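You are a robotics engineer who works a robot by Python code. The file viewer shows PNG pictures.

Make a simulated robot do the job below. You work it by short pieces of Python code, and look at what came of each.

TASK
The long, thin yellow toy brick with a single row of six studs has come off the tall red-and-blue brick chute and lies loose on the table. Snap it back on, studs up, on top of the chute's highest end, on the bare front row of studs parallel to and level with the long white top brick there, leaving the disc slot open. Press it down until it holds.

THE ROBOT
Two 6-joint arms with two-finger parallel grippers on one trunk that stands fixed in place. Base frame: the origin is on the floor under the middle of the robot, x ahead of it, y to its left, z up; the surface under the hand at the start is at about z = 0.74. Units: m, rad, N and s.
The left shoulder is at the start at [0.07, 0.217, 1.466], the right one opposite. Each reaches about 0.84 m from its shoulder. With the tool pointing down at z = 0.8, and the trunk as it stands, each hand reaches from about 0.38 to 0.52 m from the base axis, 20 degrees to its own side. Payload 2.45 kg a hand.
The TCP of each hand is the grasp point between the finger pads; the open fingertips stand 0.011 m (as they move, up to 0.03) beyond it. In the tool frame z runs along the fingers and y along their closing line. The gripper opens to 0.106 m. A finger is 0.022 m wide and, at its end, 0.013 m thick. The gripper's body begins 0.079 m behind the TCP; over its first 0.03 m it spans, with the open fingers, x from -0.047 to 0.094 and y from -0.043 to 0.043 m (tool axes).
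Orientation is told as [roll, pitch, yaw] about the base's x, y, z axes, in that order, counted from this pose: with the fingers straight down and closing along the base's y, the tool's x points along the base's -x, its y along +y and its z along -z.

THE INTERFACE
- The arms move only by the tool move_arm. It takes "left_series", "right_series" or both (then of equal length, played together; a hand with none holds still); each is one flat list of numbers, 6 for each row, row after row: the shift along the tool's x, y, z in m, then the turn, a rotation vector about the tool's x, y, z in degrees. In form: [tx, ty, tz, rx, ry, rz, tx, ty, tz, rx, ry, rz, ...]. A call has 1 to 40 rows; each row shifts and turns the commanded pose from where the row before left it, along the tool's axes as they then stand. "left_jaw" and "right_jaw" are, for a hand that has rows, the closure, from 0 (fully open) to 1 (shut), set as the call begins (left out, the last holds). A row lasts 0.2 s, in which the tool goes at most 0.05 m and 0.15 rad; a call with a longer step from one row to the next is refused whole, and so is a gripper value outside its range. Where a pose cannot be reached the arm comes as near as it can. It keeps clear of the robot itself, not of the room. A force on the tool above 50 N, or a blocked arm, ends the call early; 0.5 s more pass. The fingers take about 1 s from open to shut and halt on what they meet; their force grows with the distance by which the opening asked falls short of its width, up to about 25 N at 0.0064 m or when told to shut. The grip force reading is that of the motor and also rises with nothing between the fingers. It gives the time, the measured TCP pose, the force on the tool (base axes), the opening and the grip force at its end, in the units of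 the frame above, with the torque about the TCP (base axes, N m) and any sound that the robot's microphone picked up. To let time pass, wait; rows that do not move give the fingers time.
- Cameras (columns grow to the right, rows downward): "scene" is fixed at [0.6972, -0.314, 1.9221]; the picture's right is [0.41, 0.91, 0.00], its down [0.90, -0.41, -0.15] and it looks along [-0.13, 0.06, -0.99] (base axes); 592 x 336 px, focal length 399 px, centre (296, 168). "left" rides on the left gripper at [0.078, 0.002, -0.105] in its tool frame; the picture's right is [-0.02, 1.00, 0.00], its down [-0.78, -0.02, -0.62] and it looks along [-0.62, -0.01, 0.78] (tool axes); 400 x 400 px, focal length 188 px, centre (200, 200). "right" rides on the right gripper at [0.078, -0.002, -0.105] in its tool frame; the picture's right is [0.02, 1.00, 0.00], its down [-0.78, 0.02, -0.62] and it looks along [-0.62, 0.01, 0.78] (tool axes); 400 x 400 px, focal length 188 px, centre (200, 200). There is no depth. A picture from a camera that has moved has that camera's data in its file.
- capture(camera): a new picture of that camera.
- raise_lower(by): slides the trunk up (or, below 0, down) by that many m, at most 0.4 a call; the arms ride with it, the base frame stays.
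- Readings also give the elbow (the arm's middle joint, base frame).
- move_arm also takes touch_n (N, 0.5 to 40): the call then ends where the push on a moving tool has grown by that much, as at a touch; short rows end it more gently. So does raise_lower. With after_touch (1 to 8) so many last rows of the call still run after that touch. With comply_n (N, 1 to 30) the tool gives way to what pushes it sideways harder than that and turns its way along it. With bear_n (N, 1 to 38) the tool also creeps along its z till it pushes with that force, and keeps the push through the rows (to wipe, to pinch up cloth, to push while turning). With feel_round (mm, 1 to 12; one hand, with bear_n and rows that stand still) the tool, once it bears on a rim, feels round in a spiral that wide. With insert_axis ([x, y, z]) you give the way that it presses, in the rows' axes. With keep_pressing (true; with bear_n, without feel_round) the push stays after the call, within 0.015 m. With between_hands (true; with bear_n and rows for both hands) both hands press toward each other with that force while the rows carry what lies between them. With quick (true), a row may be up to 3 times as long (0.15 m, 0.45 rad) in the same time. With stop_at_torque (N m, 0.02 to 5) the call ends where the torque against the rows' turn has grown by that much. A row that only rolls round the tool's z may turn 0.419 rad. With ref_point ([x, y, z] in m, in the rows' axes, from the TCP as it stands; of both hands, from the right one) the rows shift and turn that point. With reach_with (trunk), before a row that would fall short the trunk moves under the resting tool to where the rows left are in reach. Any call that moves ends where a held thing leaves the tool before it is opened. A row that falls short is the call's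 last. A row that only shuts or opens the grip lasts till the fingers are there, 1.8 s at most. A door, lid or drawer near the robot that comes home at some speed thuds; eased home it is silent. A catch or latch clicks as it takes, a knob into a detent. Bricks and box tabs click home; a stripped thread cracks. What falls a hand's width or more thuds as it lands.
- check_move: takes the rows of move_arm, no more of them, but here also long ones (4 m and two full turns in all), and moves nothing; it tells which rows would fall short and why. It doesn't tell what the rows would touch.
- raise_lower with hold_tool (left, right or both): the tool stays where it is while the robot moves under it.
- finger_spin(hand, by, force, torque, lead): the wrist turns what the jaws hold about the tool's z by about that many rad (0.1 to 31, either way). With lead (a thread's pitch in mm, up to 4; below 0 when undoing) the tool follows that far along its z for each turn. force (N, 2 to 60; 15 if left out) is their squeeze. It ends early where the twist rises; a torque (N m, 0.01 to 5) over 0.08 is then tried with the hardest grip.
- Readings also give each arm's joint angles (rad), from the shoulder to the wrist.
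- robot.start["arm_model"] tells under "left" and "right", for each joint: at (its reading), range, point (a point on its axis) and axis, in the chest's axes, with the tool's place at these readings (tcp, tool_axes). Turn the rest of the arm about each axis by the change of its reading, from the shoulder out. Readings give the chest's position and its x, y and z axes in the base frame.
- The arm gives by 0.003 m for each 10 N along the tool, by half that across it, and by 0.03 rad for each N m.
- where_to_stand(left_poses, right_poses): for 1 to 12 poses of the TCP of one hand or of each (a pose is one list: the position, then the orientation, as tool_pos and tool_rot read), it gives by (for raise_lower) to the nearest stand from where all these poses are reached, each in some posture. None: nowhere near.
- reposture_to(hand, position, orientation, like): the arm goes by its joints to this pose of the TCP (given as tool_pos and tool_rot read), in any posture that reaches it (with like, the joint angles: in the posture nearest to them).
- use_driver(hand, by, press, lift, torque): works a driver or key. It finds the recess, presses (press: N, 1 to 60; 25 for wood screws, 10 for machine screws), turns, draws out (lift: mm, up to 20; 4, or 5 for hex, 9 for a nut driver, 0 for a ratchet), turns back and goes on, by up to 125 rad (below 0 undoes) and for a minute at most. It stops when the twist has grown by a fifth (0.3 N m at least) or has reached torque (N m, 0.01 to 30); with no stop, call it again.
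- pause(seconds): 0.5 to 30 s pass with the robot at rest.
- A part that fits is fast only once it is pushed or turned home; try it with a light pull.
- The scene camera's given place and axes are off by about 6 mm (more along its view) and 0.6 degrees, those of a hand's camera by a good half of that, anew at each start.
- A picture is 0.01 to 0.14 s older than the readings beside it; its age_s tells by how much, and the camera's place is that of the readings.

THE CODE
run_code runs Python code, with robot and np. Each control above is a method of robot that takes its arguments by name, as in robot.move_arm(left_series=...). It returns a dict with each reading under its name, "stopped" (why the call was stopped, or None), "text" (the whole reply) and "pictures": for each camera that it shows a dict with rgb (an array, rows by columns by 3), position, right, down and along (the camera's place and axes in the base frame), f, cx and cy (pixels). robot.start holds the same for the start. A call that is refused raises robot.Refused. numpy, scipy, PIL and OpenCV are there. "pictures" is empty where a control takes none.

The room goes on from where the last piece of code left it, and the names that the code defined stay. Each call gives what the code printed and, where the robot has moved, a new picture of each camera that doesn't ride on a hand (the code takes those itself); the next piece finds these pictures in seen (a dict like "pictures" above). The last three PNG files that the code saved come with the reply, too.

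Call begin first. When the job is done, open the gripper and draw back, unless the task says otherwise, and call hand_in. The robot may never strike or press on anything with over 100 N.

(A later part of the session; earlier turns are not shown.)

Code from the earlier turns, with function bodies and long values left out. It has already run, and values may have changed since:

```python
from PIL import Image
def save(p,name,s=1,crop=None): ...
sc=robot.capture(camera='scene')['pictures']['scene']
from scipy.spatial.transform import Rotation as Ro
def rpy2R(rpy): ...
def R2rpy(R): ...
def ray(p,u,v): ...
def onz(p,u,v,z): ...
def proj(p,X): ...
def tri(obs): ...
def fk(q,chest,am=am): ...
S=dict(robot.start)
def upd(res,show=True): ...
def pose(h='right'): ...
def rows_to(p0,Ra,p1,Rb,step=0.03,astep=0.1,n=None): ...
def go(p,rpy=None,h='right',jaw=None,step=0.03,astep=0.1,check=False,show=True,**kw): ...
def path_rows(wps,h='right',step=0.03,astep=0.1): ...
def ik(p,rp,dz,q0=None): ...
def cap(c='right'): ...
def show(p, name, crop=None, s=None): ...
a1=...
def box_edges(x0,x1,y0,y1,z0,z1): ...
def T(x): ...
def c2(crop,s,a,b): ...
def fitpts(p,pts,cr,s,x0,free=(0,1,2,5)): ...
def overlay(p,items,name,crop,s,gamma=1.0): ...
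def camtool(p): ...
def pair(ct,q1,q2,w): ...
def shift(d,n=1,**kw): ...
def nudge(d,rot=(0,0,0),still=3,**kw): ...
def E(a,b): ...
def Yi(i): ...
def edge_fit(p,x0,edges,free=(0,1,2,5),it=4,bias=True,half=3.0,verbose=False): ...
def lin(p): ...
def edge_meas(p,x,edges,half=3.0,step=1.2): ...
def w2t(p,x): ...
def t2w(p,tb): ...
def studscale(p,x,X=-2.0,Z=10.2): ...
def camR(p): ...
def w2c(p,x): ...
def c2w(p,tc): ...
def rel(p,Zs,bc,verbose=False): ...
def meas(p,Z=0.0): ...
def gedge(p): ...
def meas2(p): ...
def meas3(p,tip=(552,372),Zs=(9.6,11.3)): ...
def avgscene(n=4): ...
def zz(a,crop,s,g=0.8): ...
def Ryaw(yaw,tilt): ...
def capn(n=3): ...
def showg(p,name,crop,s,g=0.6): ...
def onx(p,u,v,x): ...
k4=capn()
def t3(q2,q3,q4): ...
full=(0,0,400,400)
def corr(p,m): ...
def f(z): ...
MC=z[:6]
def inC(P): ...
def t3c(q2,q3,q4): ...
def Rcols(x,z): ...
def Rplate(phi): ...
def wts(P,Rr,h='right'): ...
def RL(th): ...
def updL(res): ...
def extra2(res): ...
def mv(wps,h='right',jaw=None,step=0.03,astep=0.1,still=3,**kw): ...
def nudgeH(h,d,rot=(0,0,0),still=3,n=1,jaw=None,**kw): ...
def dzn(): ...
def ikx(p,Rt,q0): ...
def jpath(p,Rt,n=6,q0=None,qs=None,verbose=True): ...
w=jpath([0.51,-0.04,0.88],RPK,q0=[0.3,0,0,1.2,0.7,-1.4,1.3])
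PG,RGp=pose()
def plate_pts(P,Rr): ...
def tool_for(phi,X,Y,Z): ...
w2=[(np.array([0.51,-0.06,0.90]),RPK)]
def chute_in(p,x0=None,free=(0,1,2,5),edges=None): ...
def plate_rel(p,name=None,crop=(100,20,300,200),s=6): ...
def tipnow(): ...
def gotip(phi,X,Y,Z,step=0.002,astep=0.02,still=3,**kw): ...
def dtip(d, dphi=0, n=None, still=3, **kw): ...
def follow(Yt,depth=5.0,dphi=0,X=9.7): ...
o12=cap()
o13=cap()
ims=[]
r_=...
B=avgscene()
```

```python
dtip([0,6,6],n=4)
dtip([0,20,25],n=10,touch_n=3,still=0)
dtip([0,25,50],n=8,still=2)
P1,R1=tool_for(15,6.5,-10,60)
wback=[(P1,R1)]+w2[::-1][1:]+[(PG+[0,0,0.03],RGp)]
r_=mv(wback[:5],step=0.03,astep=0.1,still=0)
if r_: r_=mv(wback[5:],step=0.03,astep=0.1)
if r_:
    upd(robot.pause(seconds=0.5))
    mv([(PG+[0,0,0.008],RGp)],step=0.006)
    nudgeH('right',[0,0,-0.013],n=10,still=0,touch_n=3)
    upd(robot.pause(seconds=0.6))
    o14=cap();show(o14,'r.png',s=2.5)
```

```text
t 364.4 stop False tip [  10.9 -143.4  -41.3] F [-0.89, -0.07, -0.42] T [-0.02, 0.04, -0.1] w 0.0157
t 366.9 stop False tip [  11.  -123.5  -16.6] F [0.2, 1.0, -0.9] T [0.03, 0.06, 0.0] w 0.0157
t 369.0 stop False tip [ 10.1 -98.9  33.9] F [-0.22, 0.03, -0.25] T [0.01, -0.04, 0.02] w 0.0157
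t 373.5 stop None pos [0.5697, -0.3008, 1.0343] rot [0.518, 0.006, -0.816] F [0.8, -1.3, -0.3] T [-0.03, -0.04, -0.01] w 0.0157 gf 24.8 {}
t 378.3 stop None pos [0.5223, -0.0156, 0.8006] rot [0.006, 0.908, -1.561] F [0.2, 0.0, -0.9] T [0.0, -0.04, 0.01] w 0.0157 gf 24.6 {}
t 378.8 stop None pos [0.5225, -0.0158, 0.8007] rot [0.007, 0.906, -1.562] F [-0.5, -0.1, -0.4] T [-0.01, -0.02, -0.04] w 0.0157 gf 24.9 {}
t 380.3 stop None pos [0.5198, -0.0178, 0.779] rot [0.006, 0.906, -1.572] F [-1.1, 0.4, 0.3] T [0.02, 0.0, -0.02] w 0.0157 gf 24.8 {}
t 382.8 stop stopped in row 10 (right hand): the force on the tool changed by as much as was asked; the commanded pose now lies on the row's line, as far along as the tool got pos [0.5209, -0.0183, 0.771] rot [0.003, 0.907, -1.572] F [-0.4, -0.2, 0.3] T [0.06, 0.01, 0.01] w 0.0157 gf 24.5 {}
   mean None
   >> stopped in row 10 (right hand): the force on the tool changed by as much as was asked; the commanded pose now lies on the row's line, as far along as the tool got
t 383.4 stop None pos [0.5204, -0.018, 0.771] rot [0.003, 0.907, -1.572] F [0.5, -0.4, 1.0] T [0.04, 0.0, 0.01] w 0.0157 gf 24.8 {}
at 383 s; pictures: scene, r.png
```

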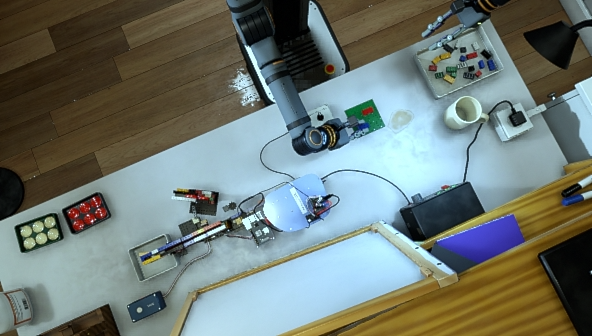

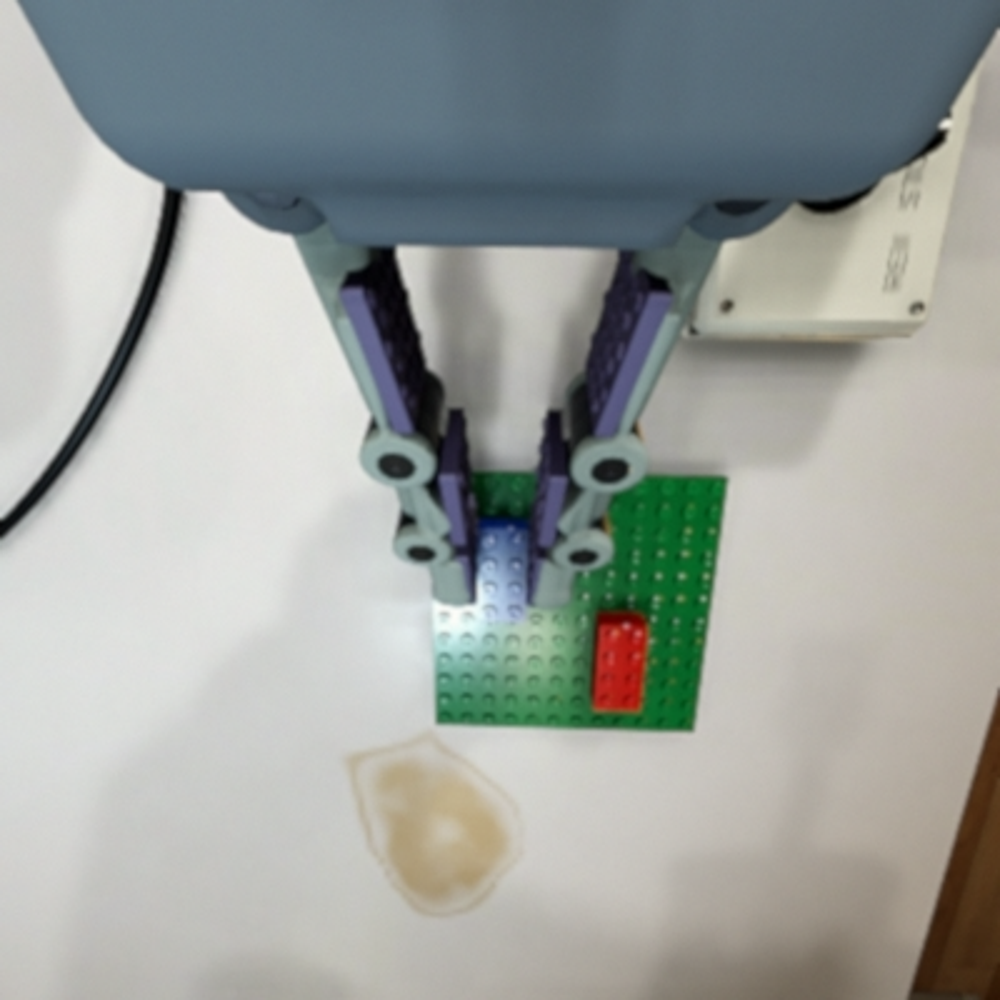

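```python
upd(robot.move_arm(right_series=[0.]*6*4,right_jaw=0.72))
mv([(PG+[0,-0.005,0.04],RGp)],step=0.01,still=0)
NEU=(np.array([0.52,-0.42,0.97]),rpy2R([0,-0.3,0]))
r_=mv(w[::-1]+[NEU],step=0.04,astep=0.13)
def Rzt(yaw,tilt): return Ro.from_euler('z',yaw).as_matrix()@rpy2R([0,-tilt,0])
for P,Rr in (([0.50,-0.68,0.93],Rzt(-0.5,0.45)),([0.53,-0.70,0.90],Rzt(-0.5,0.55))):
    print(*ik(np.array(P),Rr,dzn()))
r_=mv([([0.50,-0.60,0.98],Rzt(-0.3,0.4)),([0.51,-0.69,0.92],Rzt(-0.5,0.5))],jaw=0.3)
upd(robot.pause(seconds=0.5))
q1_=cap();show(q1_,'r.png',s=2.5)
```

```text
t 384.5 stop None pos [0.5204, -0.0185, 0.7708] rot [0.001, 0.906, -1.576] F [-0.3, 0.8, 0.8] T [-0.01, -0.01, -0.03] w 0.0295 gf 0.1 {}
t 386.1 stop None pos [0.5205, -0.0224, 0.8089] rot [0.01, 0.911, -1.561] F [0.8, -0.6, -0.3] T [0.01, 0.02, -0.03] w 0.0295 gf 0.0 {}
t 391.2 stop None pos [0.5205, -0.419, 0.972] rot [-0.003, -0.297, -0.002] F [0.2, -0.3, 0.0] T [0.03, -0.01, 0.0] w 0.0295 gf 0.0 {}
[ 0.25  1.09  0.    1.1   0.99 -1.14  0.09] 0.0 [ 0.13 -0.48  1.13]
[ 0.42  0.95  0.    0.87  0.87 -0.99 -0.06] 0.0 [ 0.17 -0.46  1.11]
t 394.7 stop None pos [0.5122, -0.6907, 0.9164] rot [0.003, -0.502, -0.5] F [0.0, 0.3, 0.3] T [-0.01, -0.01, 0.05] w 0.0737 gf 0.1 {}
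t 395.2 stop None pos [0.5122, -0.6905, 0.9165] rot [0.003, -0.502, -0.5] F [-0.6, -0.3, 0.0] T [0.01, 0.04, -0.02] w 0.0737 gf 0.0 {}
at 395 s; pictures: scene, r.png
```

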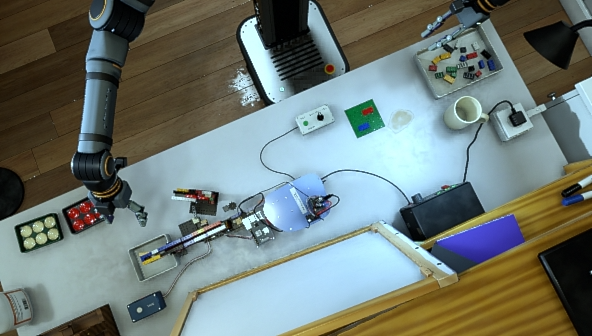

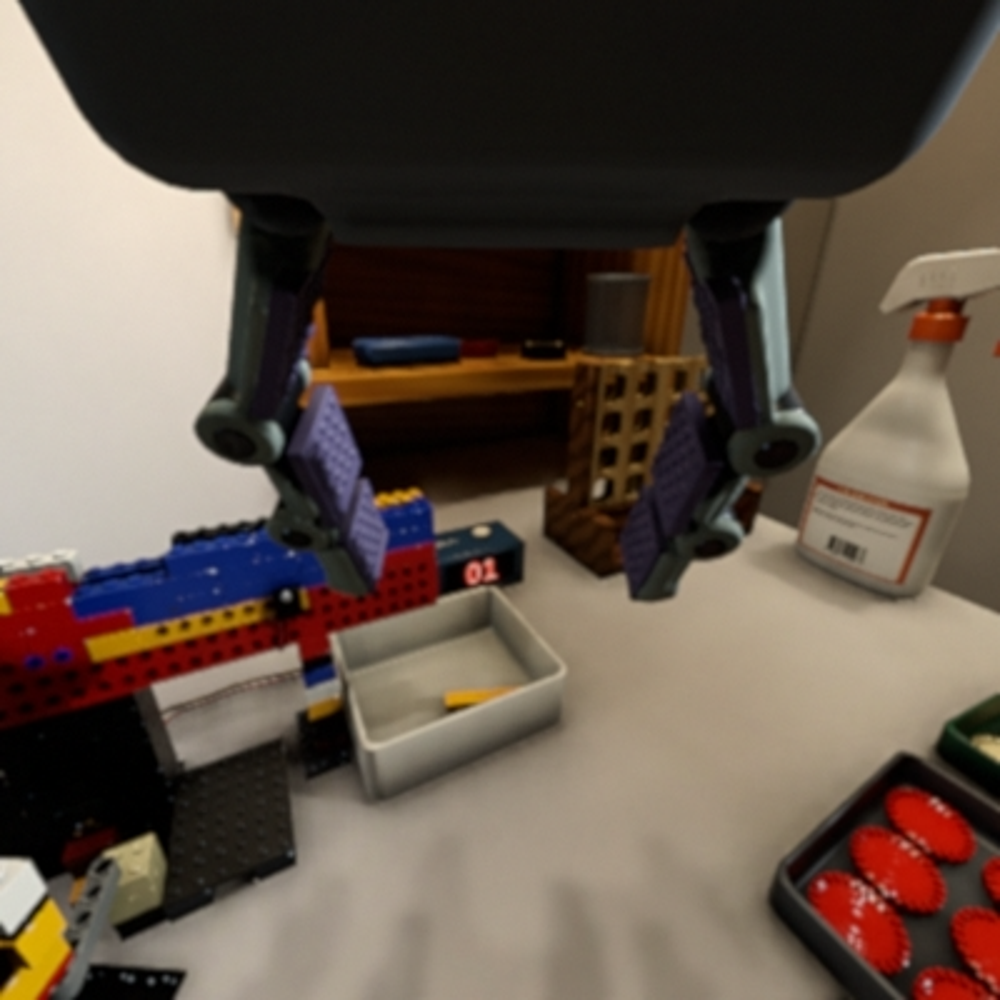

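```python
def crp(p,c,s): return np.array(Image.fromarray(np.asarray(p['rgb']).astype('uint8')).crop(c).rotate(180).resize(((c[2]-c[0])*s,(c[3]-c[1])*s),Image.BICUBIC))
Image.fromarray(np.hstack([crp(a1,(20,205,60,235),10),crp(k4,(205,138,245,168),10),crp(q1_,(188,156,228,186),10)])).save('s.png')
qc=corr(q1_,MC)
rim={nm:onz(qc,*c2(full,2.5,*q),0.781) for nm,q in dict(nl=(370,746),nr=(565,668),fr=(492,588),fl=(331,635)).items()};print(rim)
print('base nl',onz(qc,*c2(full,2.5,375,798),0.741),'base nr',onz(qc,*c2(full,2.5,560,718),0.741))
for z in (0.775,0.78,0.785):print(z,onz(qc,*c2(full,2.5,370,746),z),onz(qc,*c2(full,2.5,565,668),z))
print('brick',onz(qc,*c2(full,2.5,447,694),0.751),onz(qc,*c2(full,2.5,516,687),0.751))
B=avgscene();Image.fromarray(zz(B,(110,205,220,300),9)).save('s2.png')
for q in ((129,250),(168,234),(177,265),(141,281)): print(onz(sc,*q,0.781))
print('disc tray',[onz(sc,*q,0.76) for q in ((99,192),(111,216),(75,233),(62,210))])
```

```text
{'nl': array([ 0.5763, -0.6569,  0.781 ]), 'nr': array([ 0.5781, -0.7678,  0.781 ]), 'fr': array([ 0.6693, -0.7661,  0.781 ]), 'fl': array([ 0.6665, -0.6532,  0.781 ])}
base nl [ 0.5796 -0.6563  0.741 ] base nr [ 0.5793 -0.7682  0.741 ]
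0.775 [ 0.5815 -0.6575  0.775 ] [ 0.5834 -0.7719  0.775 ]
0.78 [ 0.5772 -0.657   0.78  ] [ 0.579  -0.7685  0.78  ]
0.785 [ 0.5729 -0.6565  0.785 ] [ 0.5746 -0.7651  0.785 ]
brick [ 0.618  -0.7104  0.751 ] [ 0.6042 -0.7511  0.751 ]
[ 0.5628 -0.7675  0.781 ]
[ 0.5668 -0.6515  0.781 ]
[ 0.6566 -0.6603  0.781 ]
[ 0.6555 -0.7674  0.781 ]
disc tray [array([ 0.3688, -0.7961,  0.76  ]), array([ 0.4485, -0.7887,  0.76  ]), array([ 0.4512, -0.9   ,  0.76  ]), array([ 0.3736, -0.9119,  0.76  ])]
at 395 s; pictures: s.png, s2.png
```

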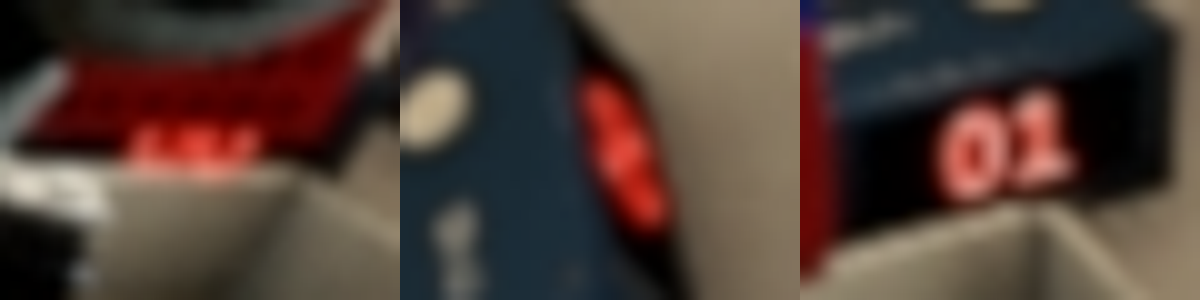

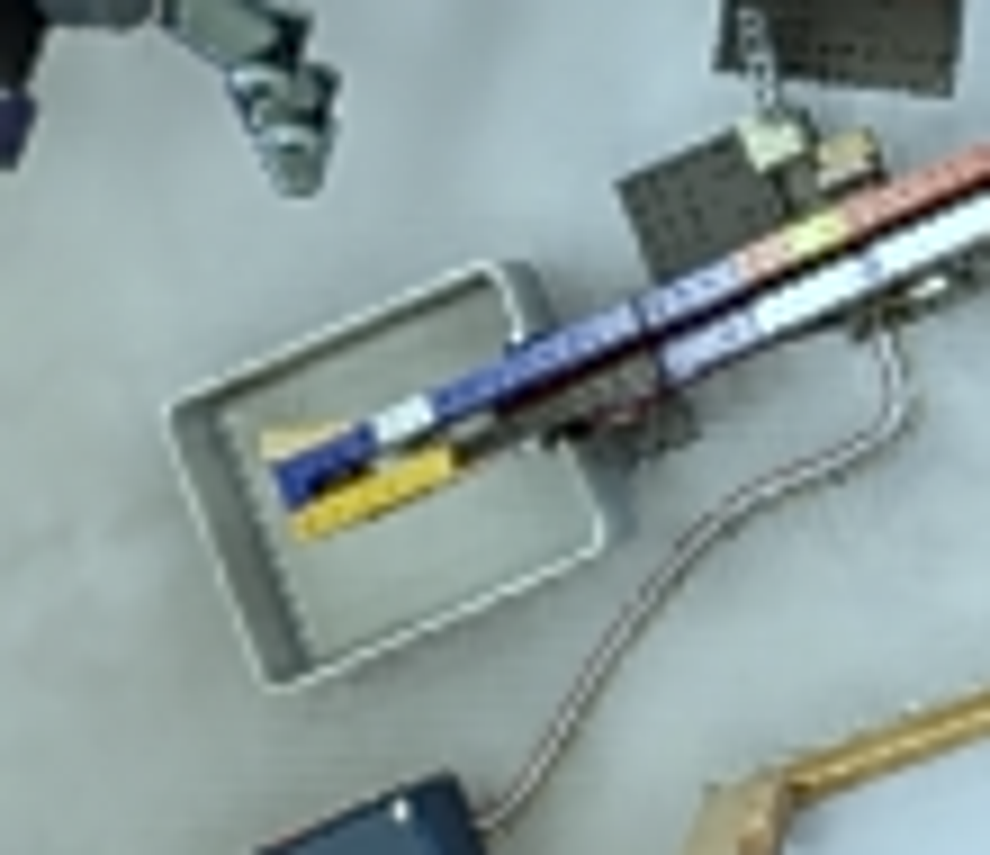

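```python
def Raz(az,tilt,side='right'):
    z=np.array([np.cos(az)*np.sin(tilt),np.sin(az)*np.sin(tilt),-np.cos(tilt)]);rt=np.array([np.sin(az),-np.cos(az),0]);up=np.cross(rt,z)
    return Rcols({'right':rt,'left':-rt,'up':up,'down':-up}[side],z)
RH=Raz(-0.45,np.radians(45),'right');print(RH)
tipH=np.array([0.608,-0.718,0.777]);PH=tipH-0.03*RH[:,2]
for dz in (-0.25,-0.3,-0.35):
    print(dz,*ik(PH,RH,dz,q0=[0.4,0.9,0,0.9,0.8,-0.8,-1.5]),*ik(PH+[-0.15,0,0],RH,dz,q0=[0.4,0.9,0,0.9,0.8,-0.8,-1.5]))
Pl,Rl=pose('left')
print(robot.check_move(left_series=path_rows([(Pl+[0,0.0,0.10],Rl)],'left'))['text'])
```

```text
[[-0.435  -0.6367  0.6367]
 [-0.9004  0.3076 -0.3076]
 [ 0.     -0.7071 -0.7071]]
-0.25 [ 0.83  0.74  0.    0.19  1.   -0.5  -2.25] 0.0058 [ 0.25 -0.42  1.09] [-0.38  1.21  0.    1.16  1.38 -0.3  -1.54] 0.0 [ 0.06 -0.5   1.11]
-0.3 [ 0.62  0.82  0.    0.6   0.88 -0.68 -1.9 ] 0.0 [ 0.21 -0.43  1.02] [-0.74  1.57  0.    1.24  1.83 -0.1  -1.53] 0.0107 [ 0.09 -0.51  1.15]
-0.35 [ 0.55  0.9   0.    0.8   0.86 -0.8  -1.75] 0.0 [ 0.19 -0.45  0.97] [-0.58  1.57  0.    1.17  1.93 -0.33 -1.69] 0.0374 [ 0.09 -0.51  1.1 ]
every row is in reach
at 395 s; pictures: scene
```

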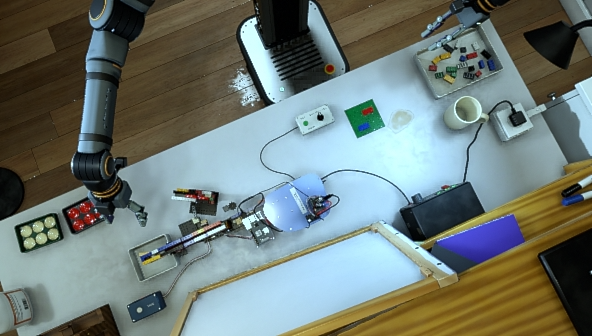

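```python
mv([(Pl+[0,0,0.09],Rl)],'left')
r_=mv([(np.array([0.53,-0.70,0.95]),RH)],jaw=1.0,astep=0.12)
if r_:
    res=upd(robot.raise_lower(by=-0.09));print(res['left_tool_pos'],res['left_elbow'],res['trunk travel left (down, up)'],res['right_joint angles'])
    upd(robot.pause(seconds=0.5))
    RH2=Raz(-0.75,np.radians(30),'right')
    wpsH=[(PH+[-0.02,0,0.035],RH),(PH,RH),(PH+[-0.06,0,0],RH),(tipH+[-0.15,0.005,-0.003]-0.03*RH2[:,2],RH2)]
    print(robot.check_move(right_series=path_rows(wpsH,step=0.02))['text'])
    q2_=cap();show(q2_,'r.png',s=2.5)
```

```text
t 397.1 stop None L pos [0.3995, 0.2383, 1.0187] rot [0.005, 0.611, 1.57] F [-0.19, 0.06, 0.58] T [0.01, -0.01, 0.02] w 0.029 gf 0.1
t 400.6 stop None pos [0.5292, -0.6989, 0.9517] rot [-0.781, -0.003, 1.118] F [0.1, 0.3, -0.1] T [-0.02, 0.02, 0.0] w 0.0001 gf 20.8 {}
t 402.5 stop None pos [0.529, -0.7005, 0.8629] rot [-0.783, -0.004, 1.118] F [0.7, -0.1, -0.6] T [0.02, -0.02, -0.01] w 0.0001 gf 21.0 {}
[0.399, 0.2374, 0.9285] [0.1043, 0.4818, 1.0337] [-0.641, 0.299] [0.003, 1.222, 0.0, 1.197, 1.133, -0.67, -1.41]
t 403.0 stop None pos [0.5291, -0.7005, 0.8627] rot [-0.783, -0.004, 1.118] F [-0.2, -1.0, -0.3] T [0.03, 0.03, 0.01] w 0.0001 gf 20.8 {}
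every row is in reach
at 403 s; pictures: scene, r.png
```

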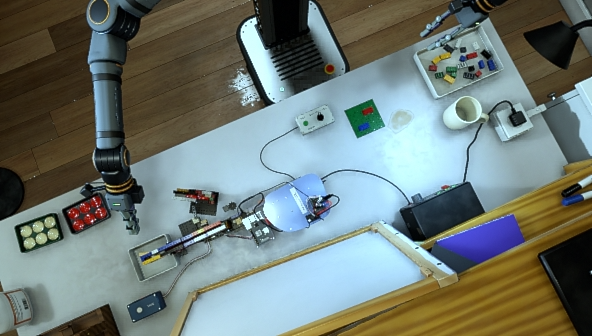

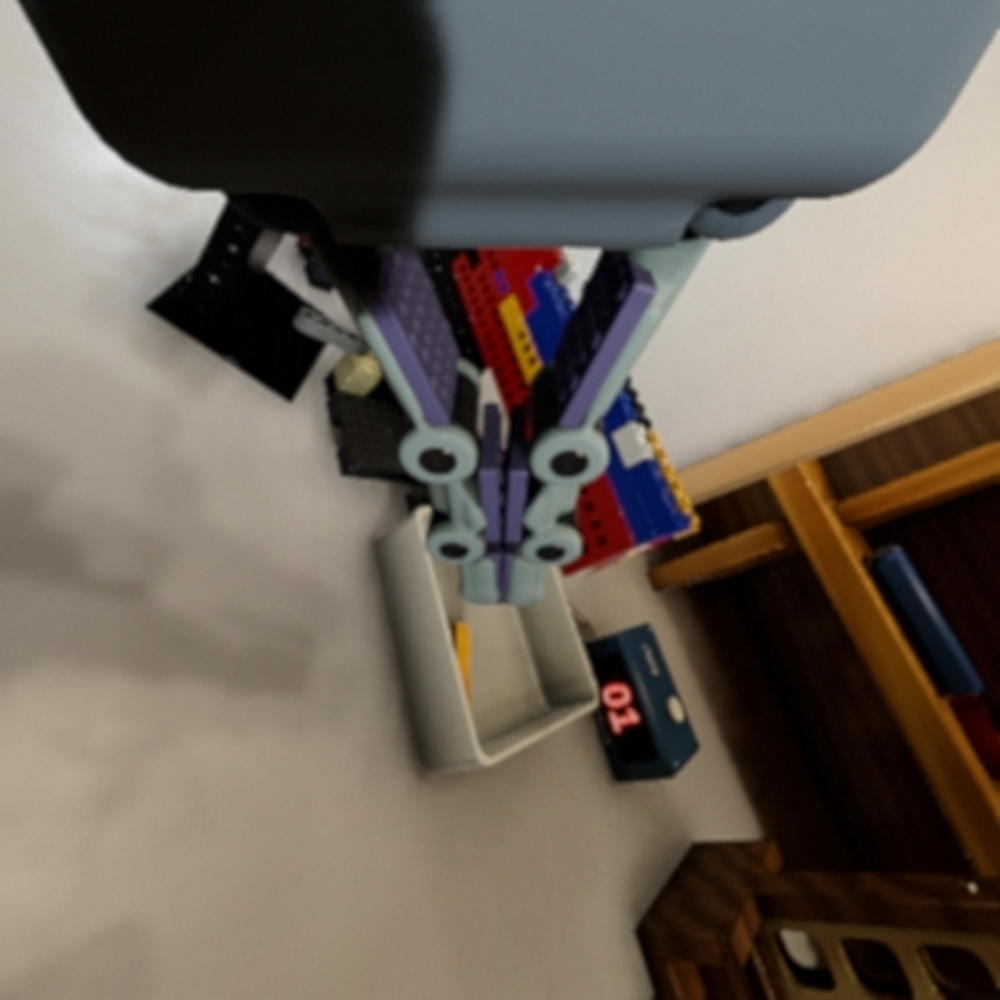

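```python
mv([wpsH[0]],step=0.01,touch_n=3)
mv([(PH+[-0.002,0,0.012],RH),wpsH[1]],step=0.004,touch_n=3)
upd(robot.pause(seconds=0.5))
q3_=cap();show(q3_,'r.png',s=2.5)
```

```text
t 405.8 stop None pos [0.569, -0.7057, 0.8324] rot [-0.787, 0.002, 1.128] F [-0.5, 0.8, 0.6] T [0.0, -0.01, 0.01] w 0.0001 gf 19.9 {}
t 408.9 stop None pos [0.5884, -0.7117, 0.7978] rot [-0.785, 0.001, 1.118] F [0.2, 0.0, 0.1] T [0.02, 0.0, 0.01] w 0.0001 gf 20.6 {}
t 409.5 stop None pos [0.5885, -0.7117, 0.7978] rot [-0.785, 0.001, 1.118] F [1.6, 1.1, 0.4] T [0.0, 0.02, -0.02] w 0.0001 gf 20.7 {}
at 409 s; pictures: scene, r.png
```

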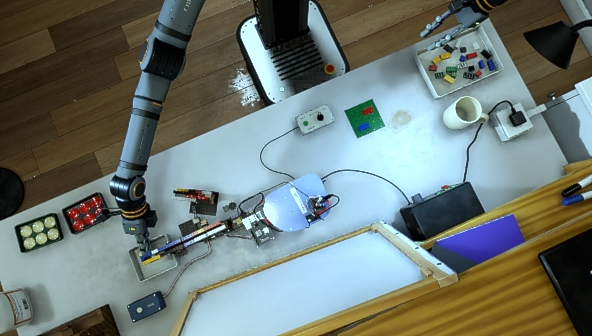

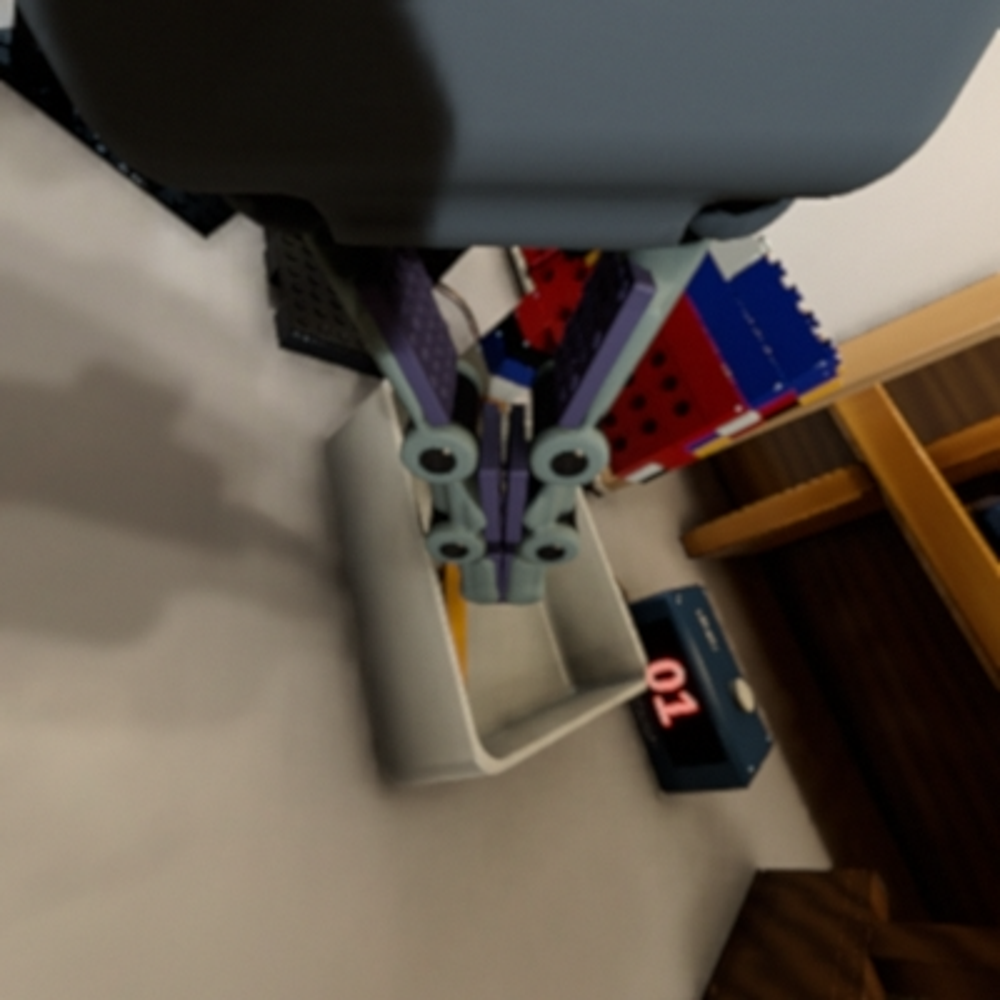

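```python
mv([(PH+[-0.065,0,-0.002],RH)],step=0.004,touch_n=5)
upd(robot.pause(seconds=0.5))
q4_=cap();show(q4_,'r.png',s=2.5)
B=avgscene(2);Image.fromarray(zz(B,(90,180,220,300),8)).save('s2.png')
```

```text
t 413.6 stop None pos [0.5246, -0.7066, 0.7989] rot [-0.787, 0.001, 1.12] F [1.1, -0.4, 1.7] T [-0.01, 0.01, -0.03] w 0.0001 gf 20.9 {}
t 414.1 stop None pos [0.5245, -0.7066, 0.7989] rot [-0.787, 0.001, 1.12] F [1.1, -0.5, 2.3] T [-0.03, 0.01, 0.01] w 0.0001 gf 21.1 {}
at 414 s; pictures: scene, r.png, s2.png
```

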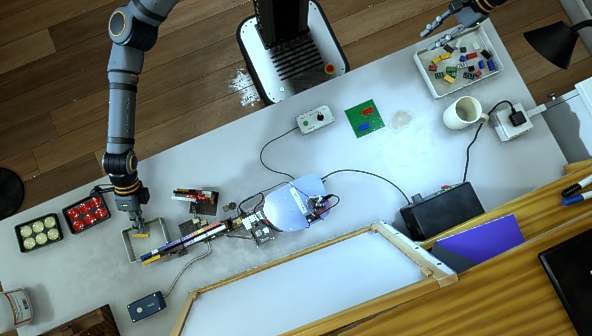

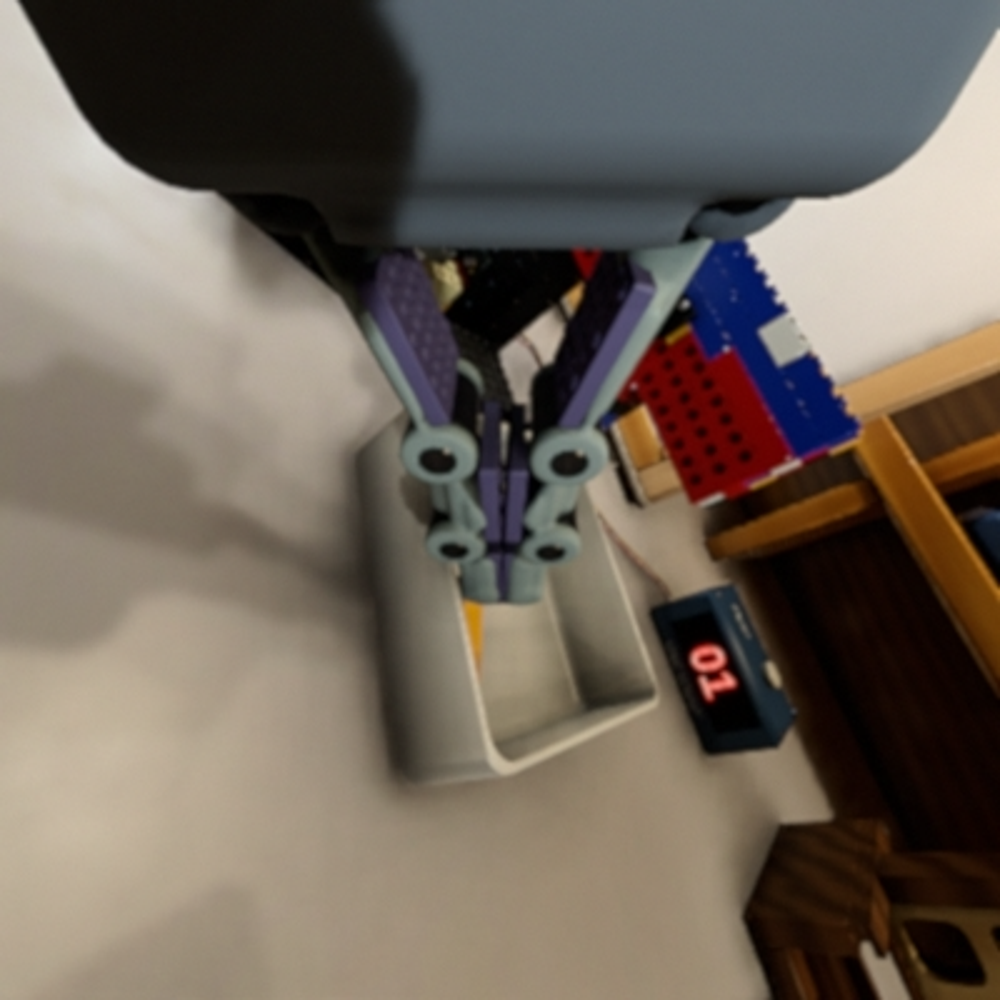

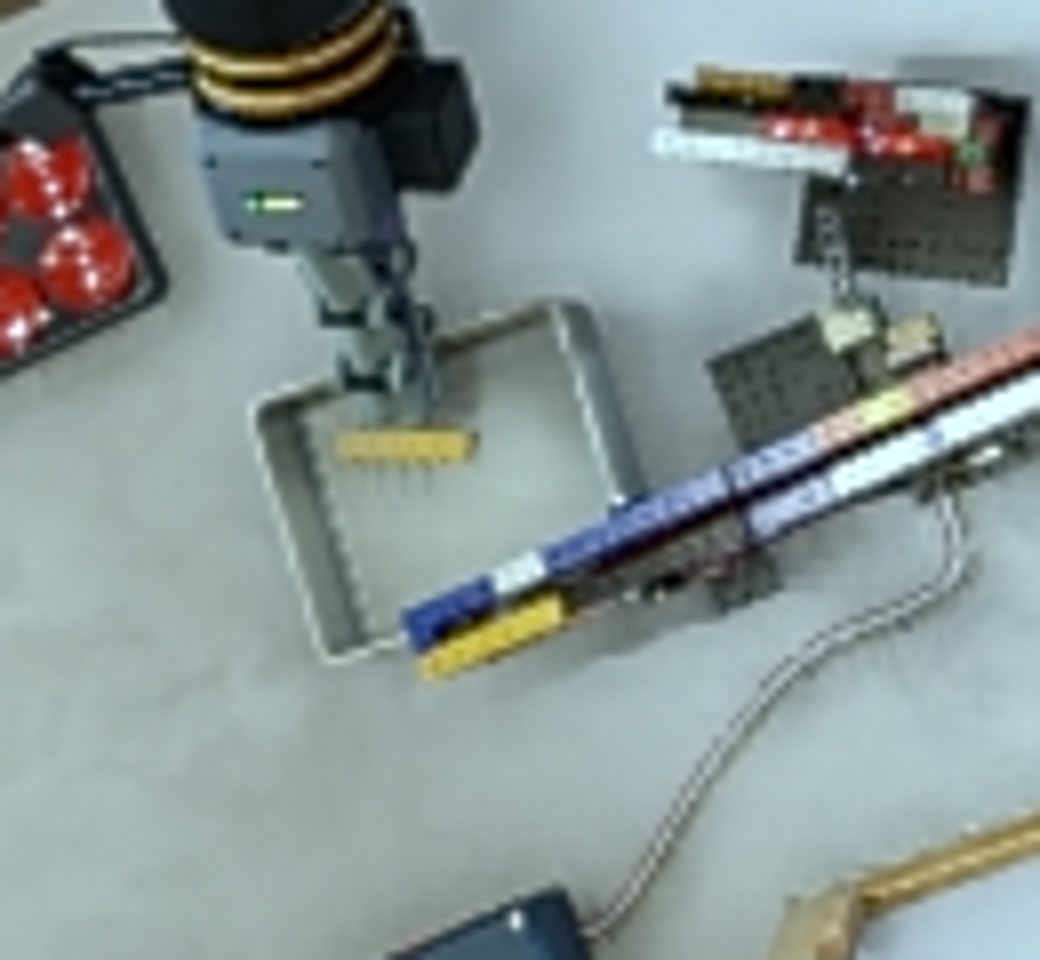

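```python
P,Rr=pose()
mv([(P+[0.004,0,0.002],RH),(P+[0.003,0.03,0.001],RH)],step=0.005,touch_n=4,still=1)
P,Rr=pose();tip=P+0.03*Rr[:,2]
RH2=Raz(-0.6,np.radians(33),'right')
mv([(tip+[-0.105,0.0,-0.003]-0.03*RH2[:,2],RH2)],step=0.004,touch_n=5)
upd(robot.pause(seconds=0.5))
q5_=cap();show(q5_,'r.png',s=2.5)
B=avgscene(2);Image.fromarray(zz(B,(70,150,220,280),7)).save('s2.png')
```

```text
t 416.4 stop None pos [0.5269, -0.6788, 0.7995] rot [-0.786, 0.001, 1.121] F [0.4, 0.3, 0.2] T [0.0, -0.03, 0.01] w 0.0001 gf 20.9 {}
NOT MOVED: right hand would fall short: row 18, 19, 20, 21, 22, 23, 24, 25 (row 18: the arm can't take that pose from this posture; short by 0.004 m and 0.0 rad; the last pose is in reach with the trunk moved by 0.05 m; with reach_with the robot looks for a place from which the rows are in reach)
t 416.9 stop None pos [0.5268, -0.6787, 0.7995] rot [-0.786, 0.001, 1.121] F [0.6, -0.3, 1.0] T [0.03, 0.01, -0.02] w 0.0001 gf 20.8 {}
at 417 s; pictures: scene, r.png, s2.png
```

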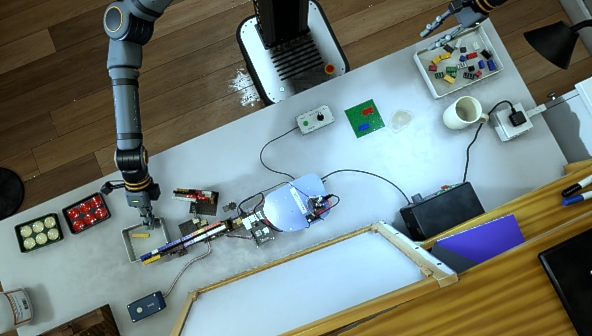

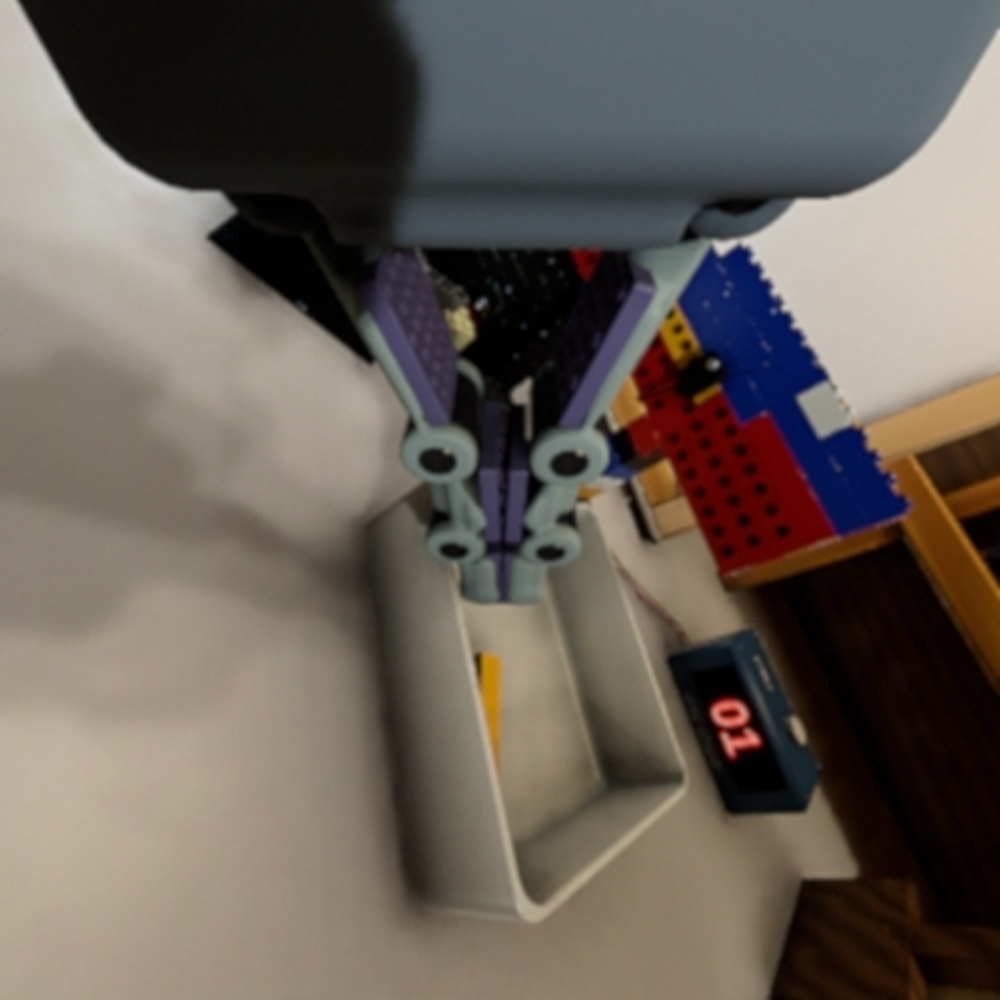

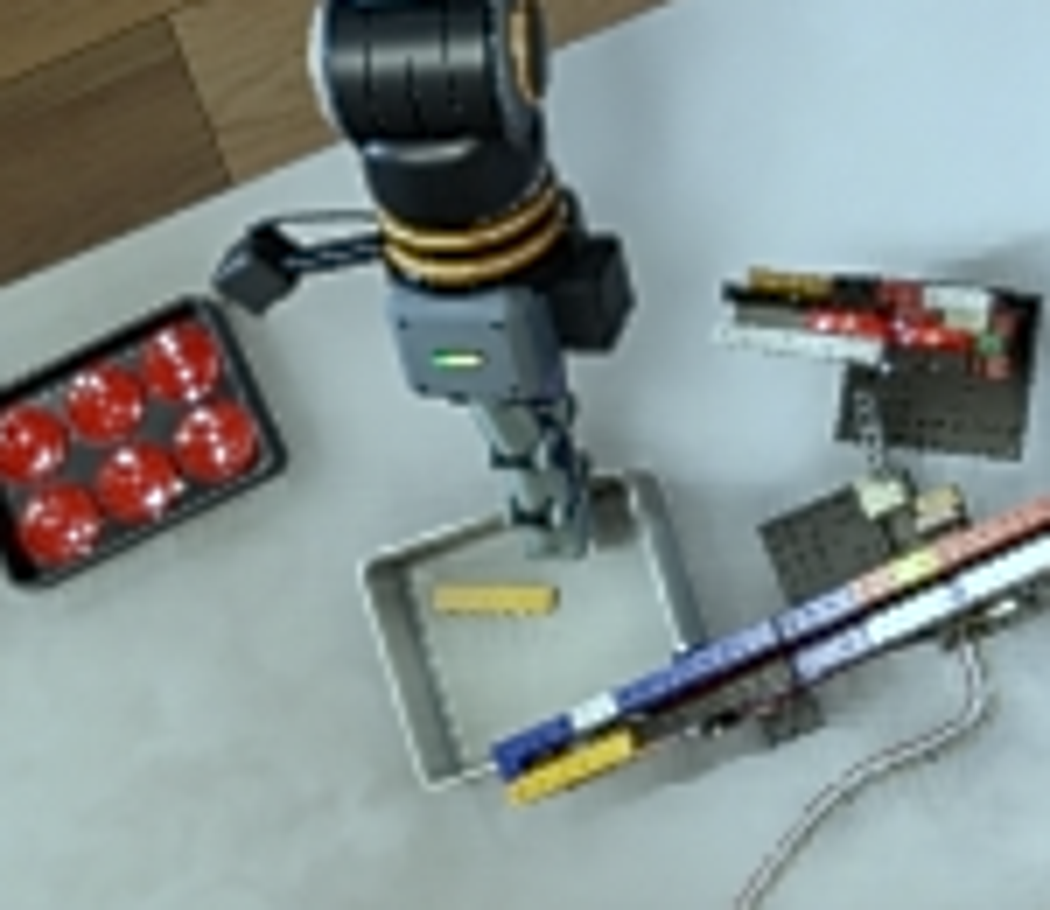

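```python
P,Rr=pose();tip=P+0.03*Rr[:,2]
done=False
for az,tl in ((-0.75,28),(-0.9,25),(-1.0,22)):
    RH2=Raz(az,np.radians(tl),'right')
    wp=[(tip+[-0.105,0.0,-0.005]-0.03*RH2[:,2],RH2)]
    print(*ik(wp[0][0],RH2,dzn(),q0=S['right_joint angles']))
    if 'every row' in robot.check_move(right_series=path_rows(wp,step=0.004))['text']:
        mv(wp,step=0.004,touch_n=5);done=True;break
upd(robot.pause(seconds=0.5))
q5_=cap();show(q5_,'r.png',s=2.5)
B=avgscene(2);Image.fromarray(zz(B,(70,150,220,280),7)).save('s2.png')
```

```text
[-0.56  1.57  0.    1.37  1.3  -0.63 -0.79] 0.0008 [ 0.09 -0.51  1.15]
[-0.2   1.3   0.    1.33  1.04 -0.98 -0.78] 0.0 [ 0.08 -0.5   1.09]
t 422.5 stop None pos [0.4339, -0.6786, 0.8002] rot [-0.429, 0.001, 0.667] F [-0.6, 0.3, 0.1] T [-0.01, 0.02, 0.0] w 0.0001 gf 20.8 {}
t 423.0 stop None pos [0.434, -0.6786, 0.8002] rot [-0.429, 0.001, 0.667] F [0.4, -0.1, -0.7] T [-0.01, 0.0, 0.0] w 0.0001 gf 20.4 {}
at 423 s; pictures: scene, r.png, s2.png
```

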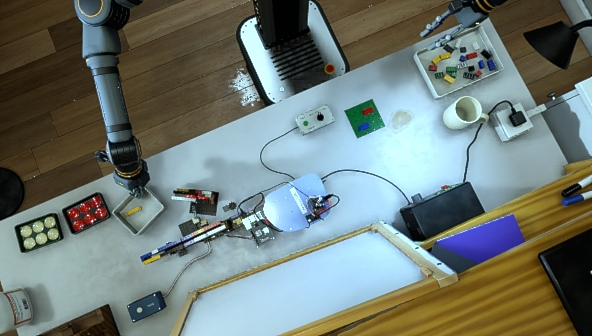

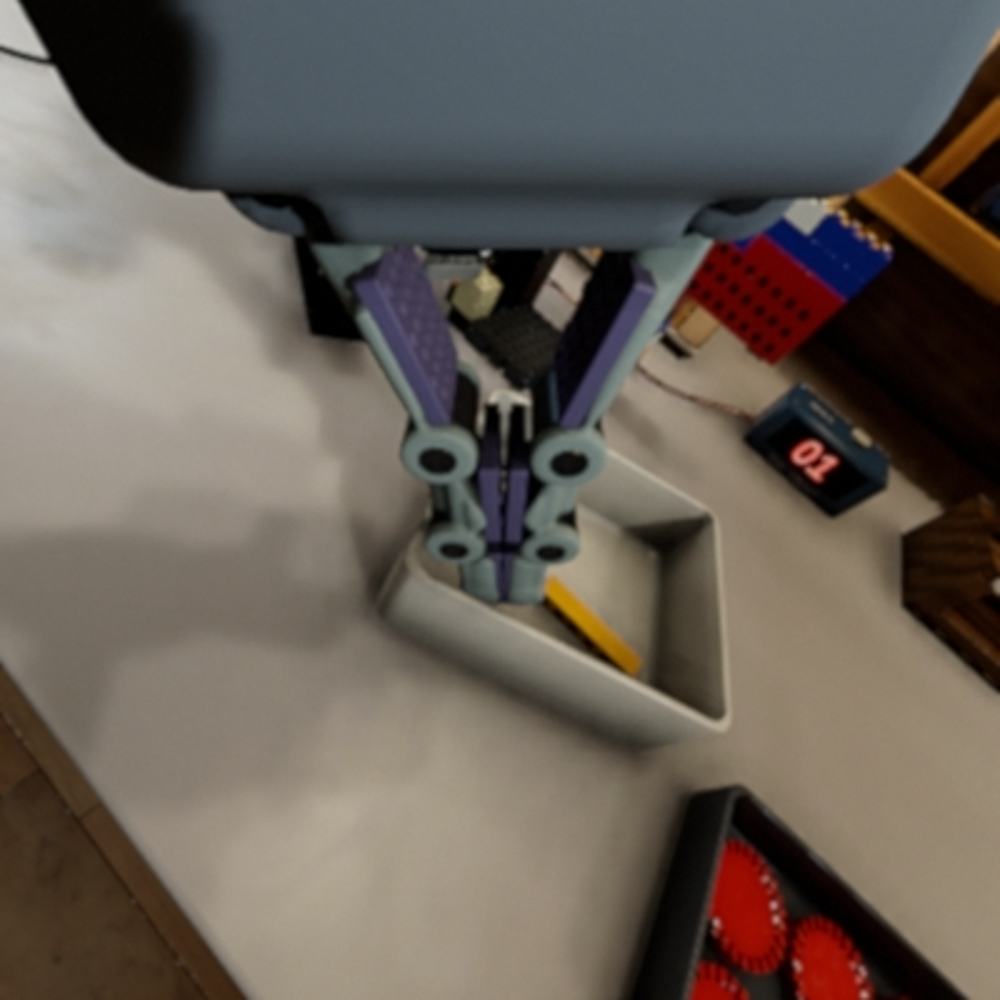

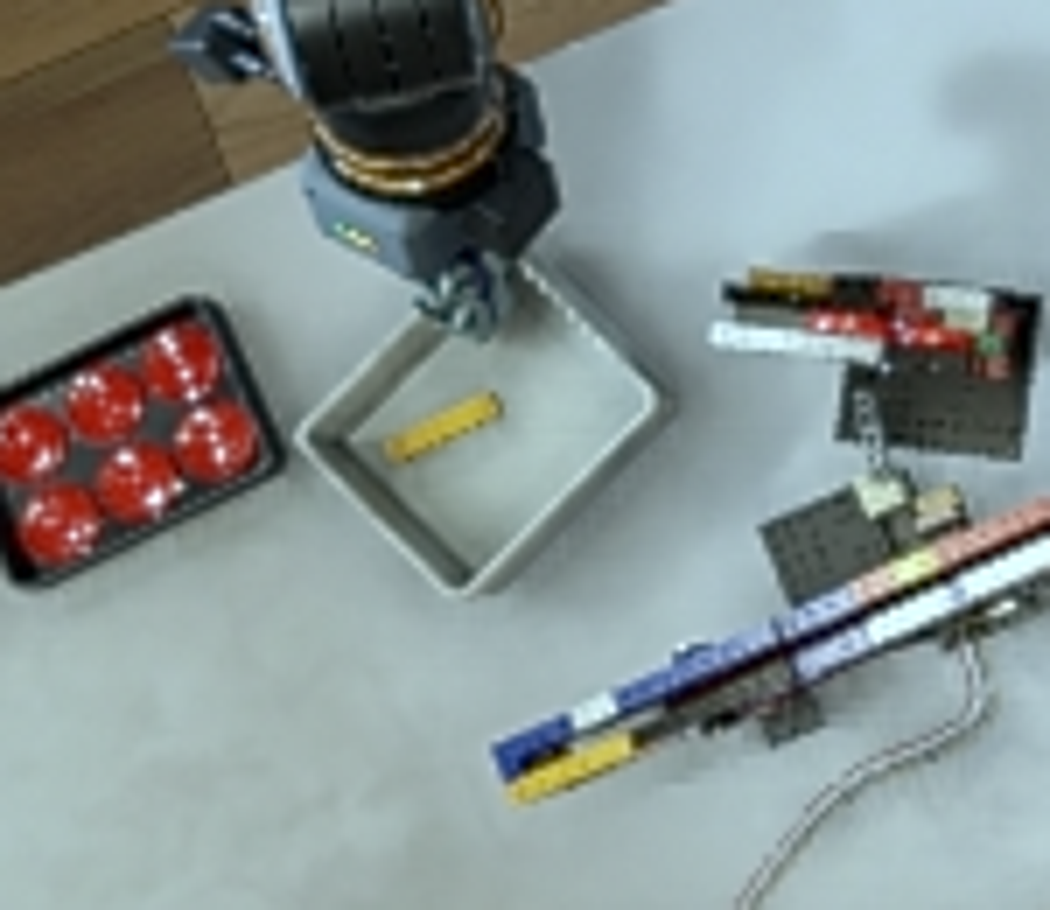

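```python
P,Rr=pose()
mv([(P+[0.004,-0.002,0.01],Rr),(P+[0.004,-0.002,0.06],Rr)],step=0.01,still=0)
RB=Raz(-1.3,np.radians(22),'up')
Pb=np.array([0.47,-0.722,0.745])-0.03*RB[:,2]
print(*ik(Pb,RB,dzn(),q0=S['right_joint angles']))
r_=mv([(Pb+[-0.005,0,0.07],RB)],jaw=0.76)
upd(robot.pause(seconds=0.5))
q6_=cap();show(q6_,'r.png',s=2.5)
```

```text
NOT MOVED: right hand would fall short: row 5, 6, 8 (row 5: the arm can't take that pose from this posture; short by 0.003 m and 0.0 rad; the last pose is in reach with the trunk moved by 0.05 m; with reach_with the robot looks for a place from which the rows are in reach)
[ 0.48  0.87  0.    0.8   0.48 -1.23 -2.35] 0.0 [ 0.18 -0.44  1.01]
t 426.3 stop None pos [0.4616, -0.7095, 0.8433] rot [-0.001, 0.39, 1.844] F [-0.2, -0.1, 0.5] T [0.01, -0.04, 0.02] w 0.0249 gf 0.0 {}
t 426.8 stop None pos [0.4616, -0.7094, 0.8432] rot [-0.001, 0.39, 1.844] F [0.2, -0.3, -0.1] T [-0.03, -0.01, 0.02] w 0.0249 gf 0.0 {}
at 427 s; pictures: scene, r.png
```

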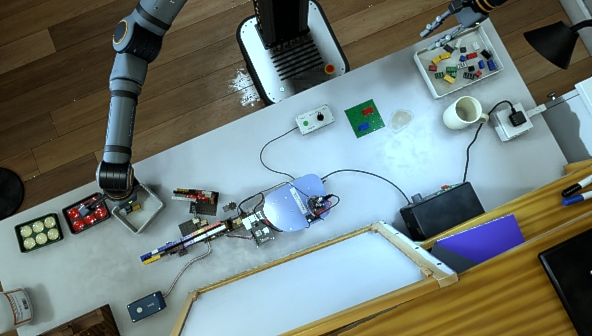

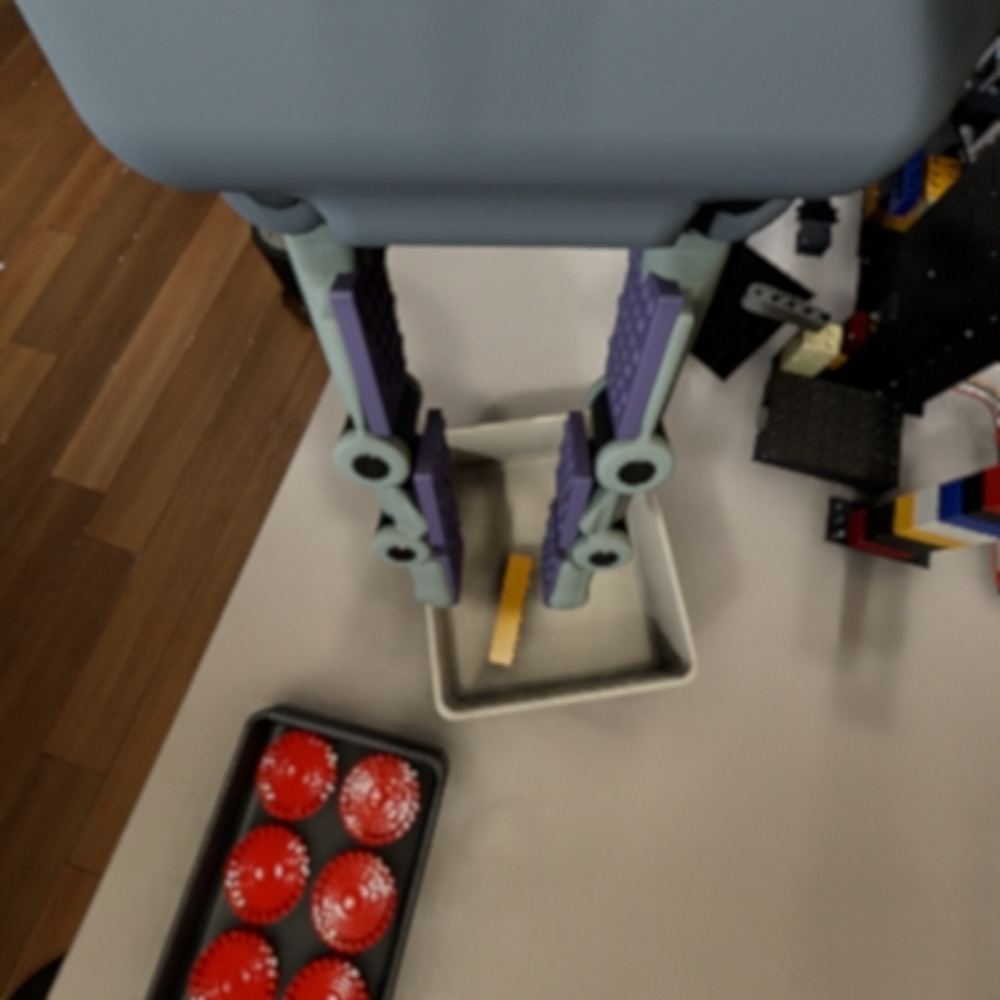

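```python
qc=corr(q6_,MC)
A_=onz(qc,*c2(full,2.5,521,557),0.752);B_=onz(qc,*c2(full,2.5,501,664),0.752);print(A_,B_,np.linalg.norm(A_-B_),np.arctan2(*(B_-A_)[1::-1]))
print([onz(qc,*c2(full,2.5,*q),0.781) for q in ((446,714),(692,674),(425,600))])
az=np.arctan2(*(B_-A_)[1::-1])
RB=Raz(az+0.1,np.radians(20),'up');mid=(A_+B_)/2+(A_-B_)*0.08
Pb=np.array([mid[0],mid[1],0.7445])+0.011*RB[:,0]-0.029*RB[:,2]+np.array([np.cos(az),np.sin(az),0])*(-0.008)
print(Pb,*ik(Pb,RB,dzn(),q0=S['right_joint angles']))
r_=mv([(Pb+[0,0,0.03],RB)],step=0.008)
if r_:
    q7_=cap();show(q7_,'r.png',(120,90,280,250),6)
```

```text
[ 0.4672 -0.7026  0.752 ] [ 0.4722 -0.7499  0.752 ] 0.04760684769887405 -1.467161370724354
[array([ 0.4578, -0.7708,  0.781 ]), array([ 0.5409, -0.7307,  0.781 ]), array([ 0.4366, -0.7345,  0.781 ])]
[ 0.4686 -0.7149  0.7755] [ 0.6   0.85  0.    0.68  0.42 -1.25 -2.35] 0.0 [ 0.2  -0.44  1.02]
t 428.5 stop None pos [0.4681, -0.7156, 0.805] rot [0.001, 0.348, 1.775] F [-0.8, -0.3, 0.1] T [0.01, -0.02, 0.02] w 0.0249 gf 0.1 {}
at 429 s; pictures: scene, r.png
```

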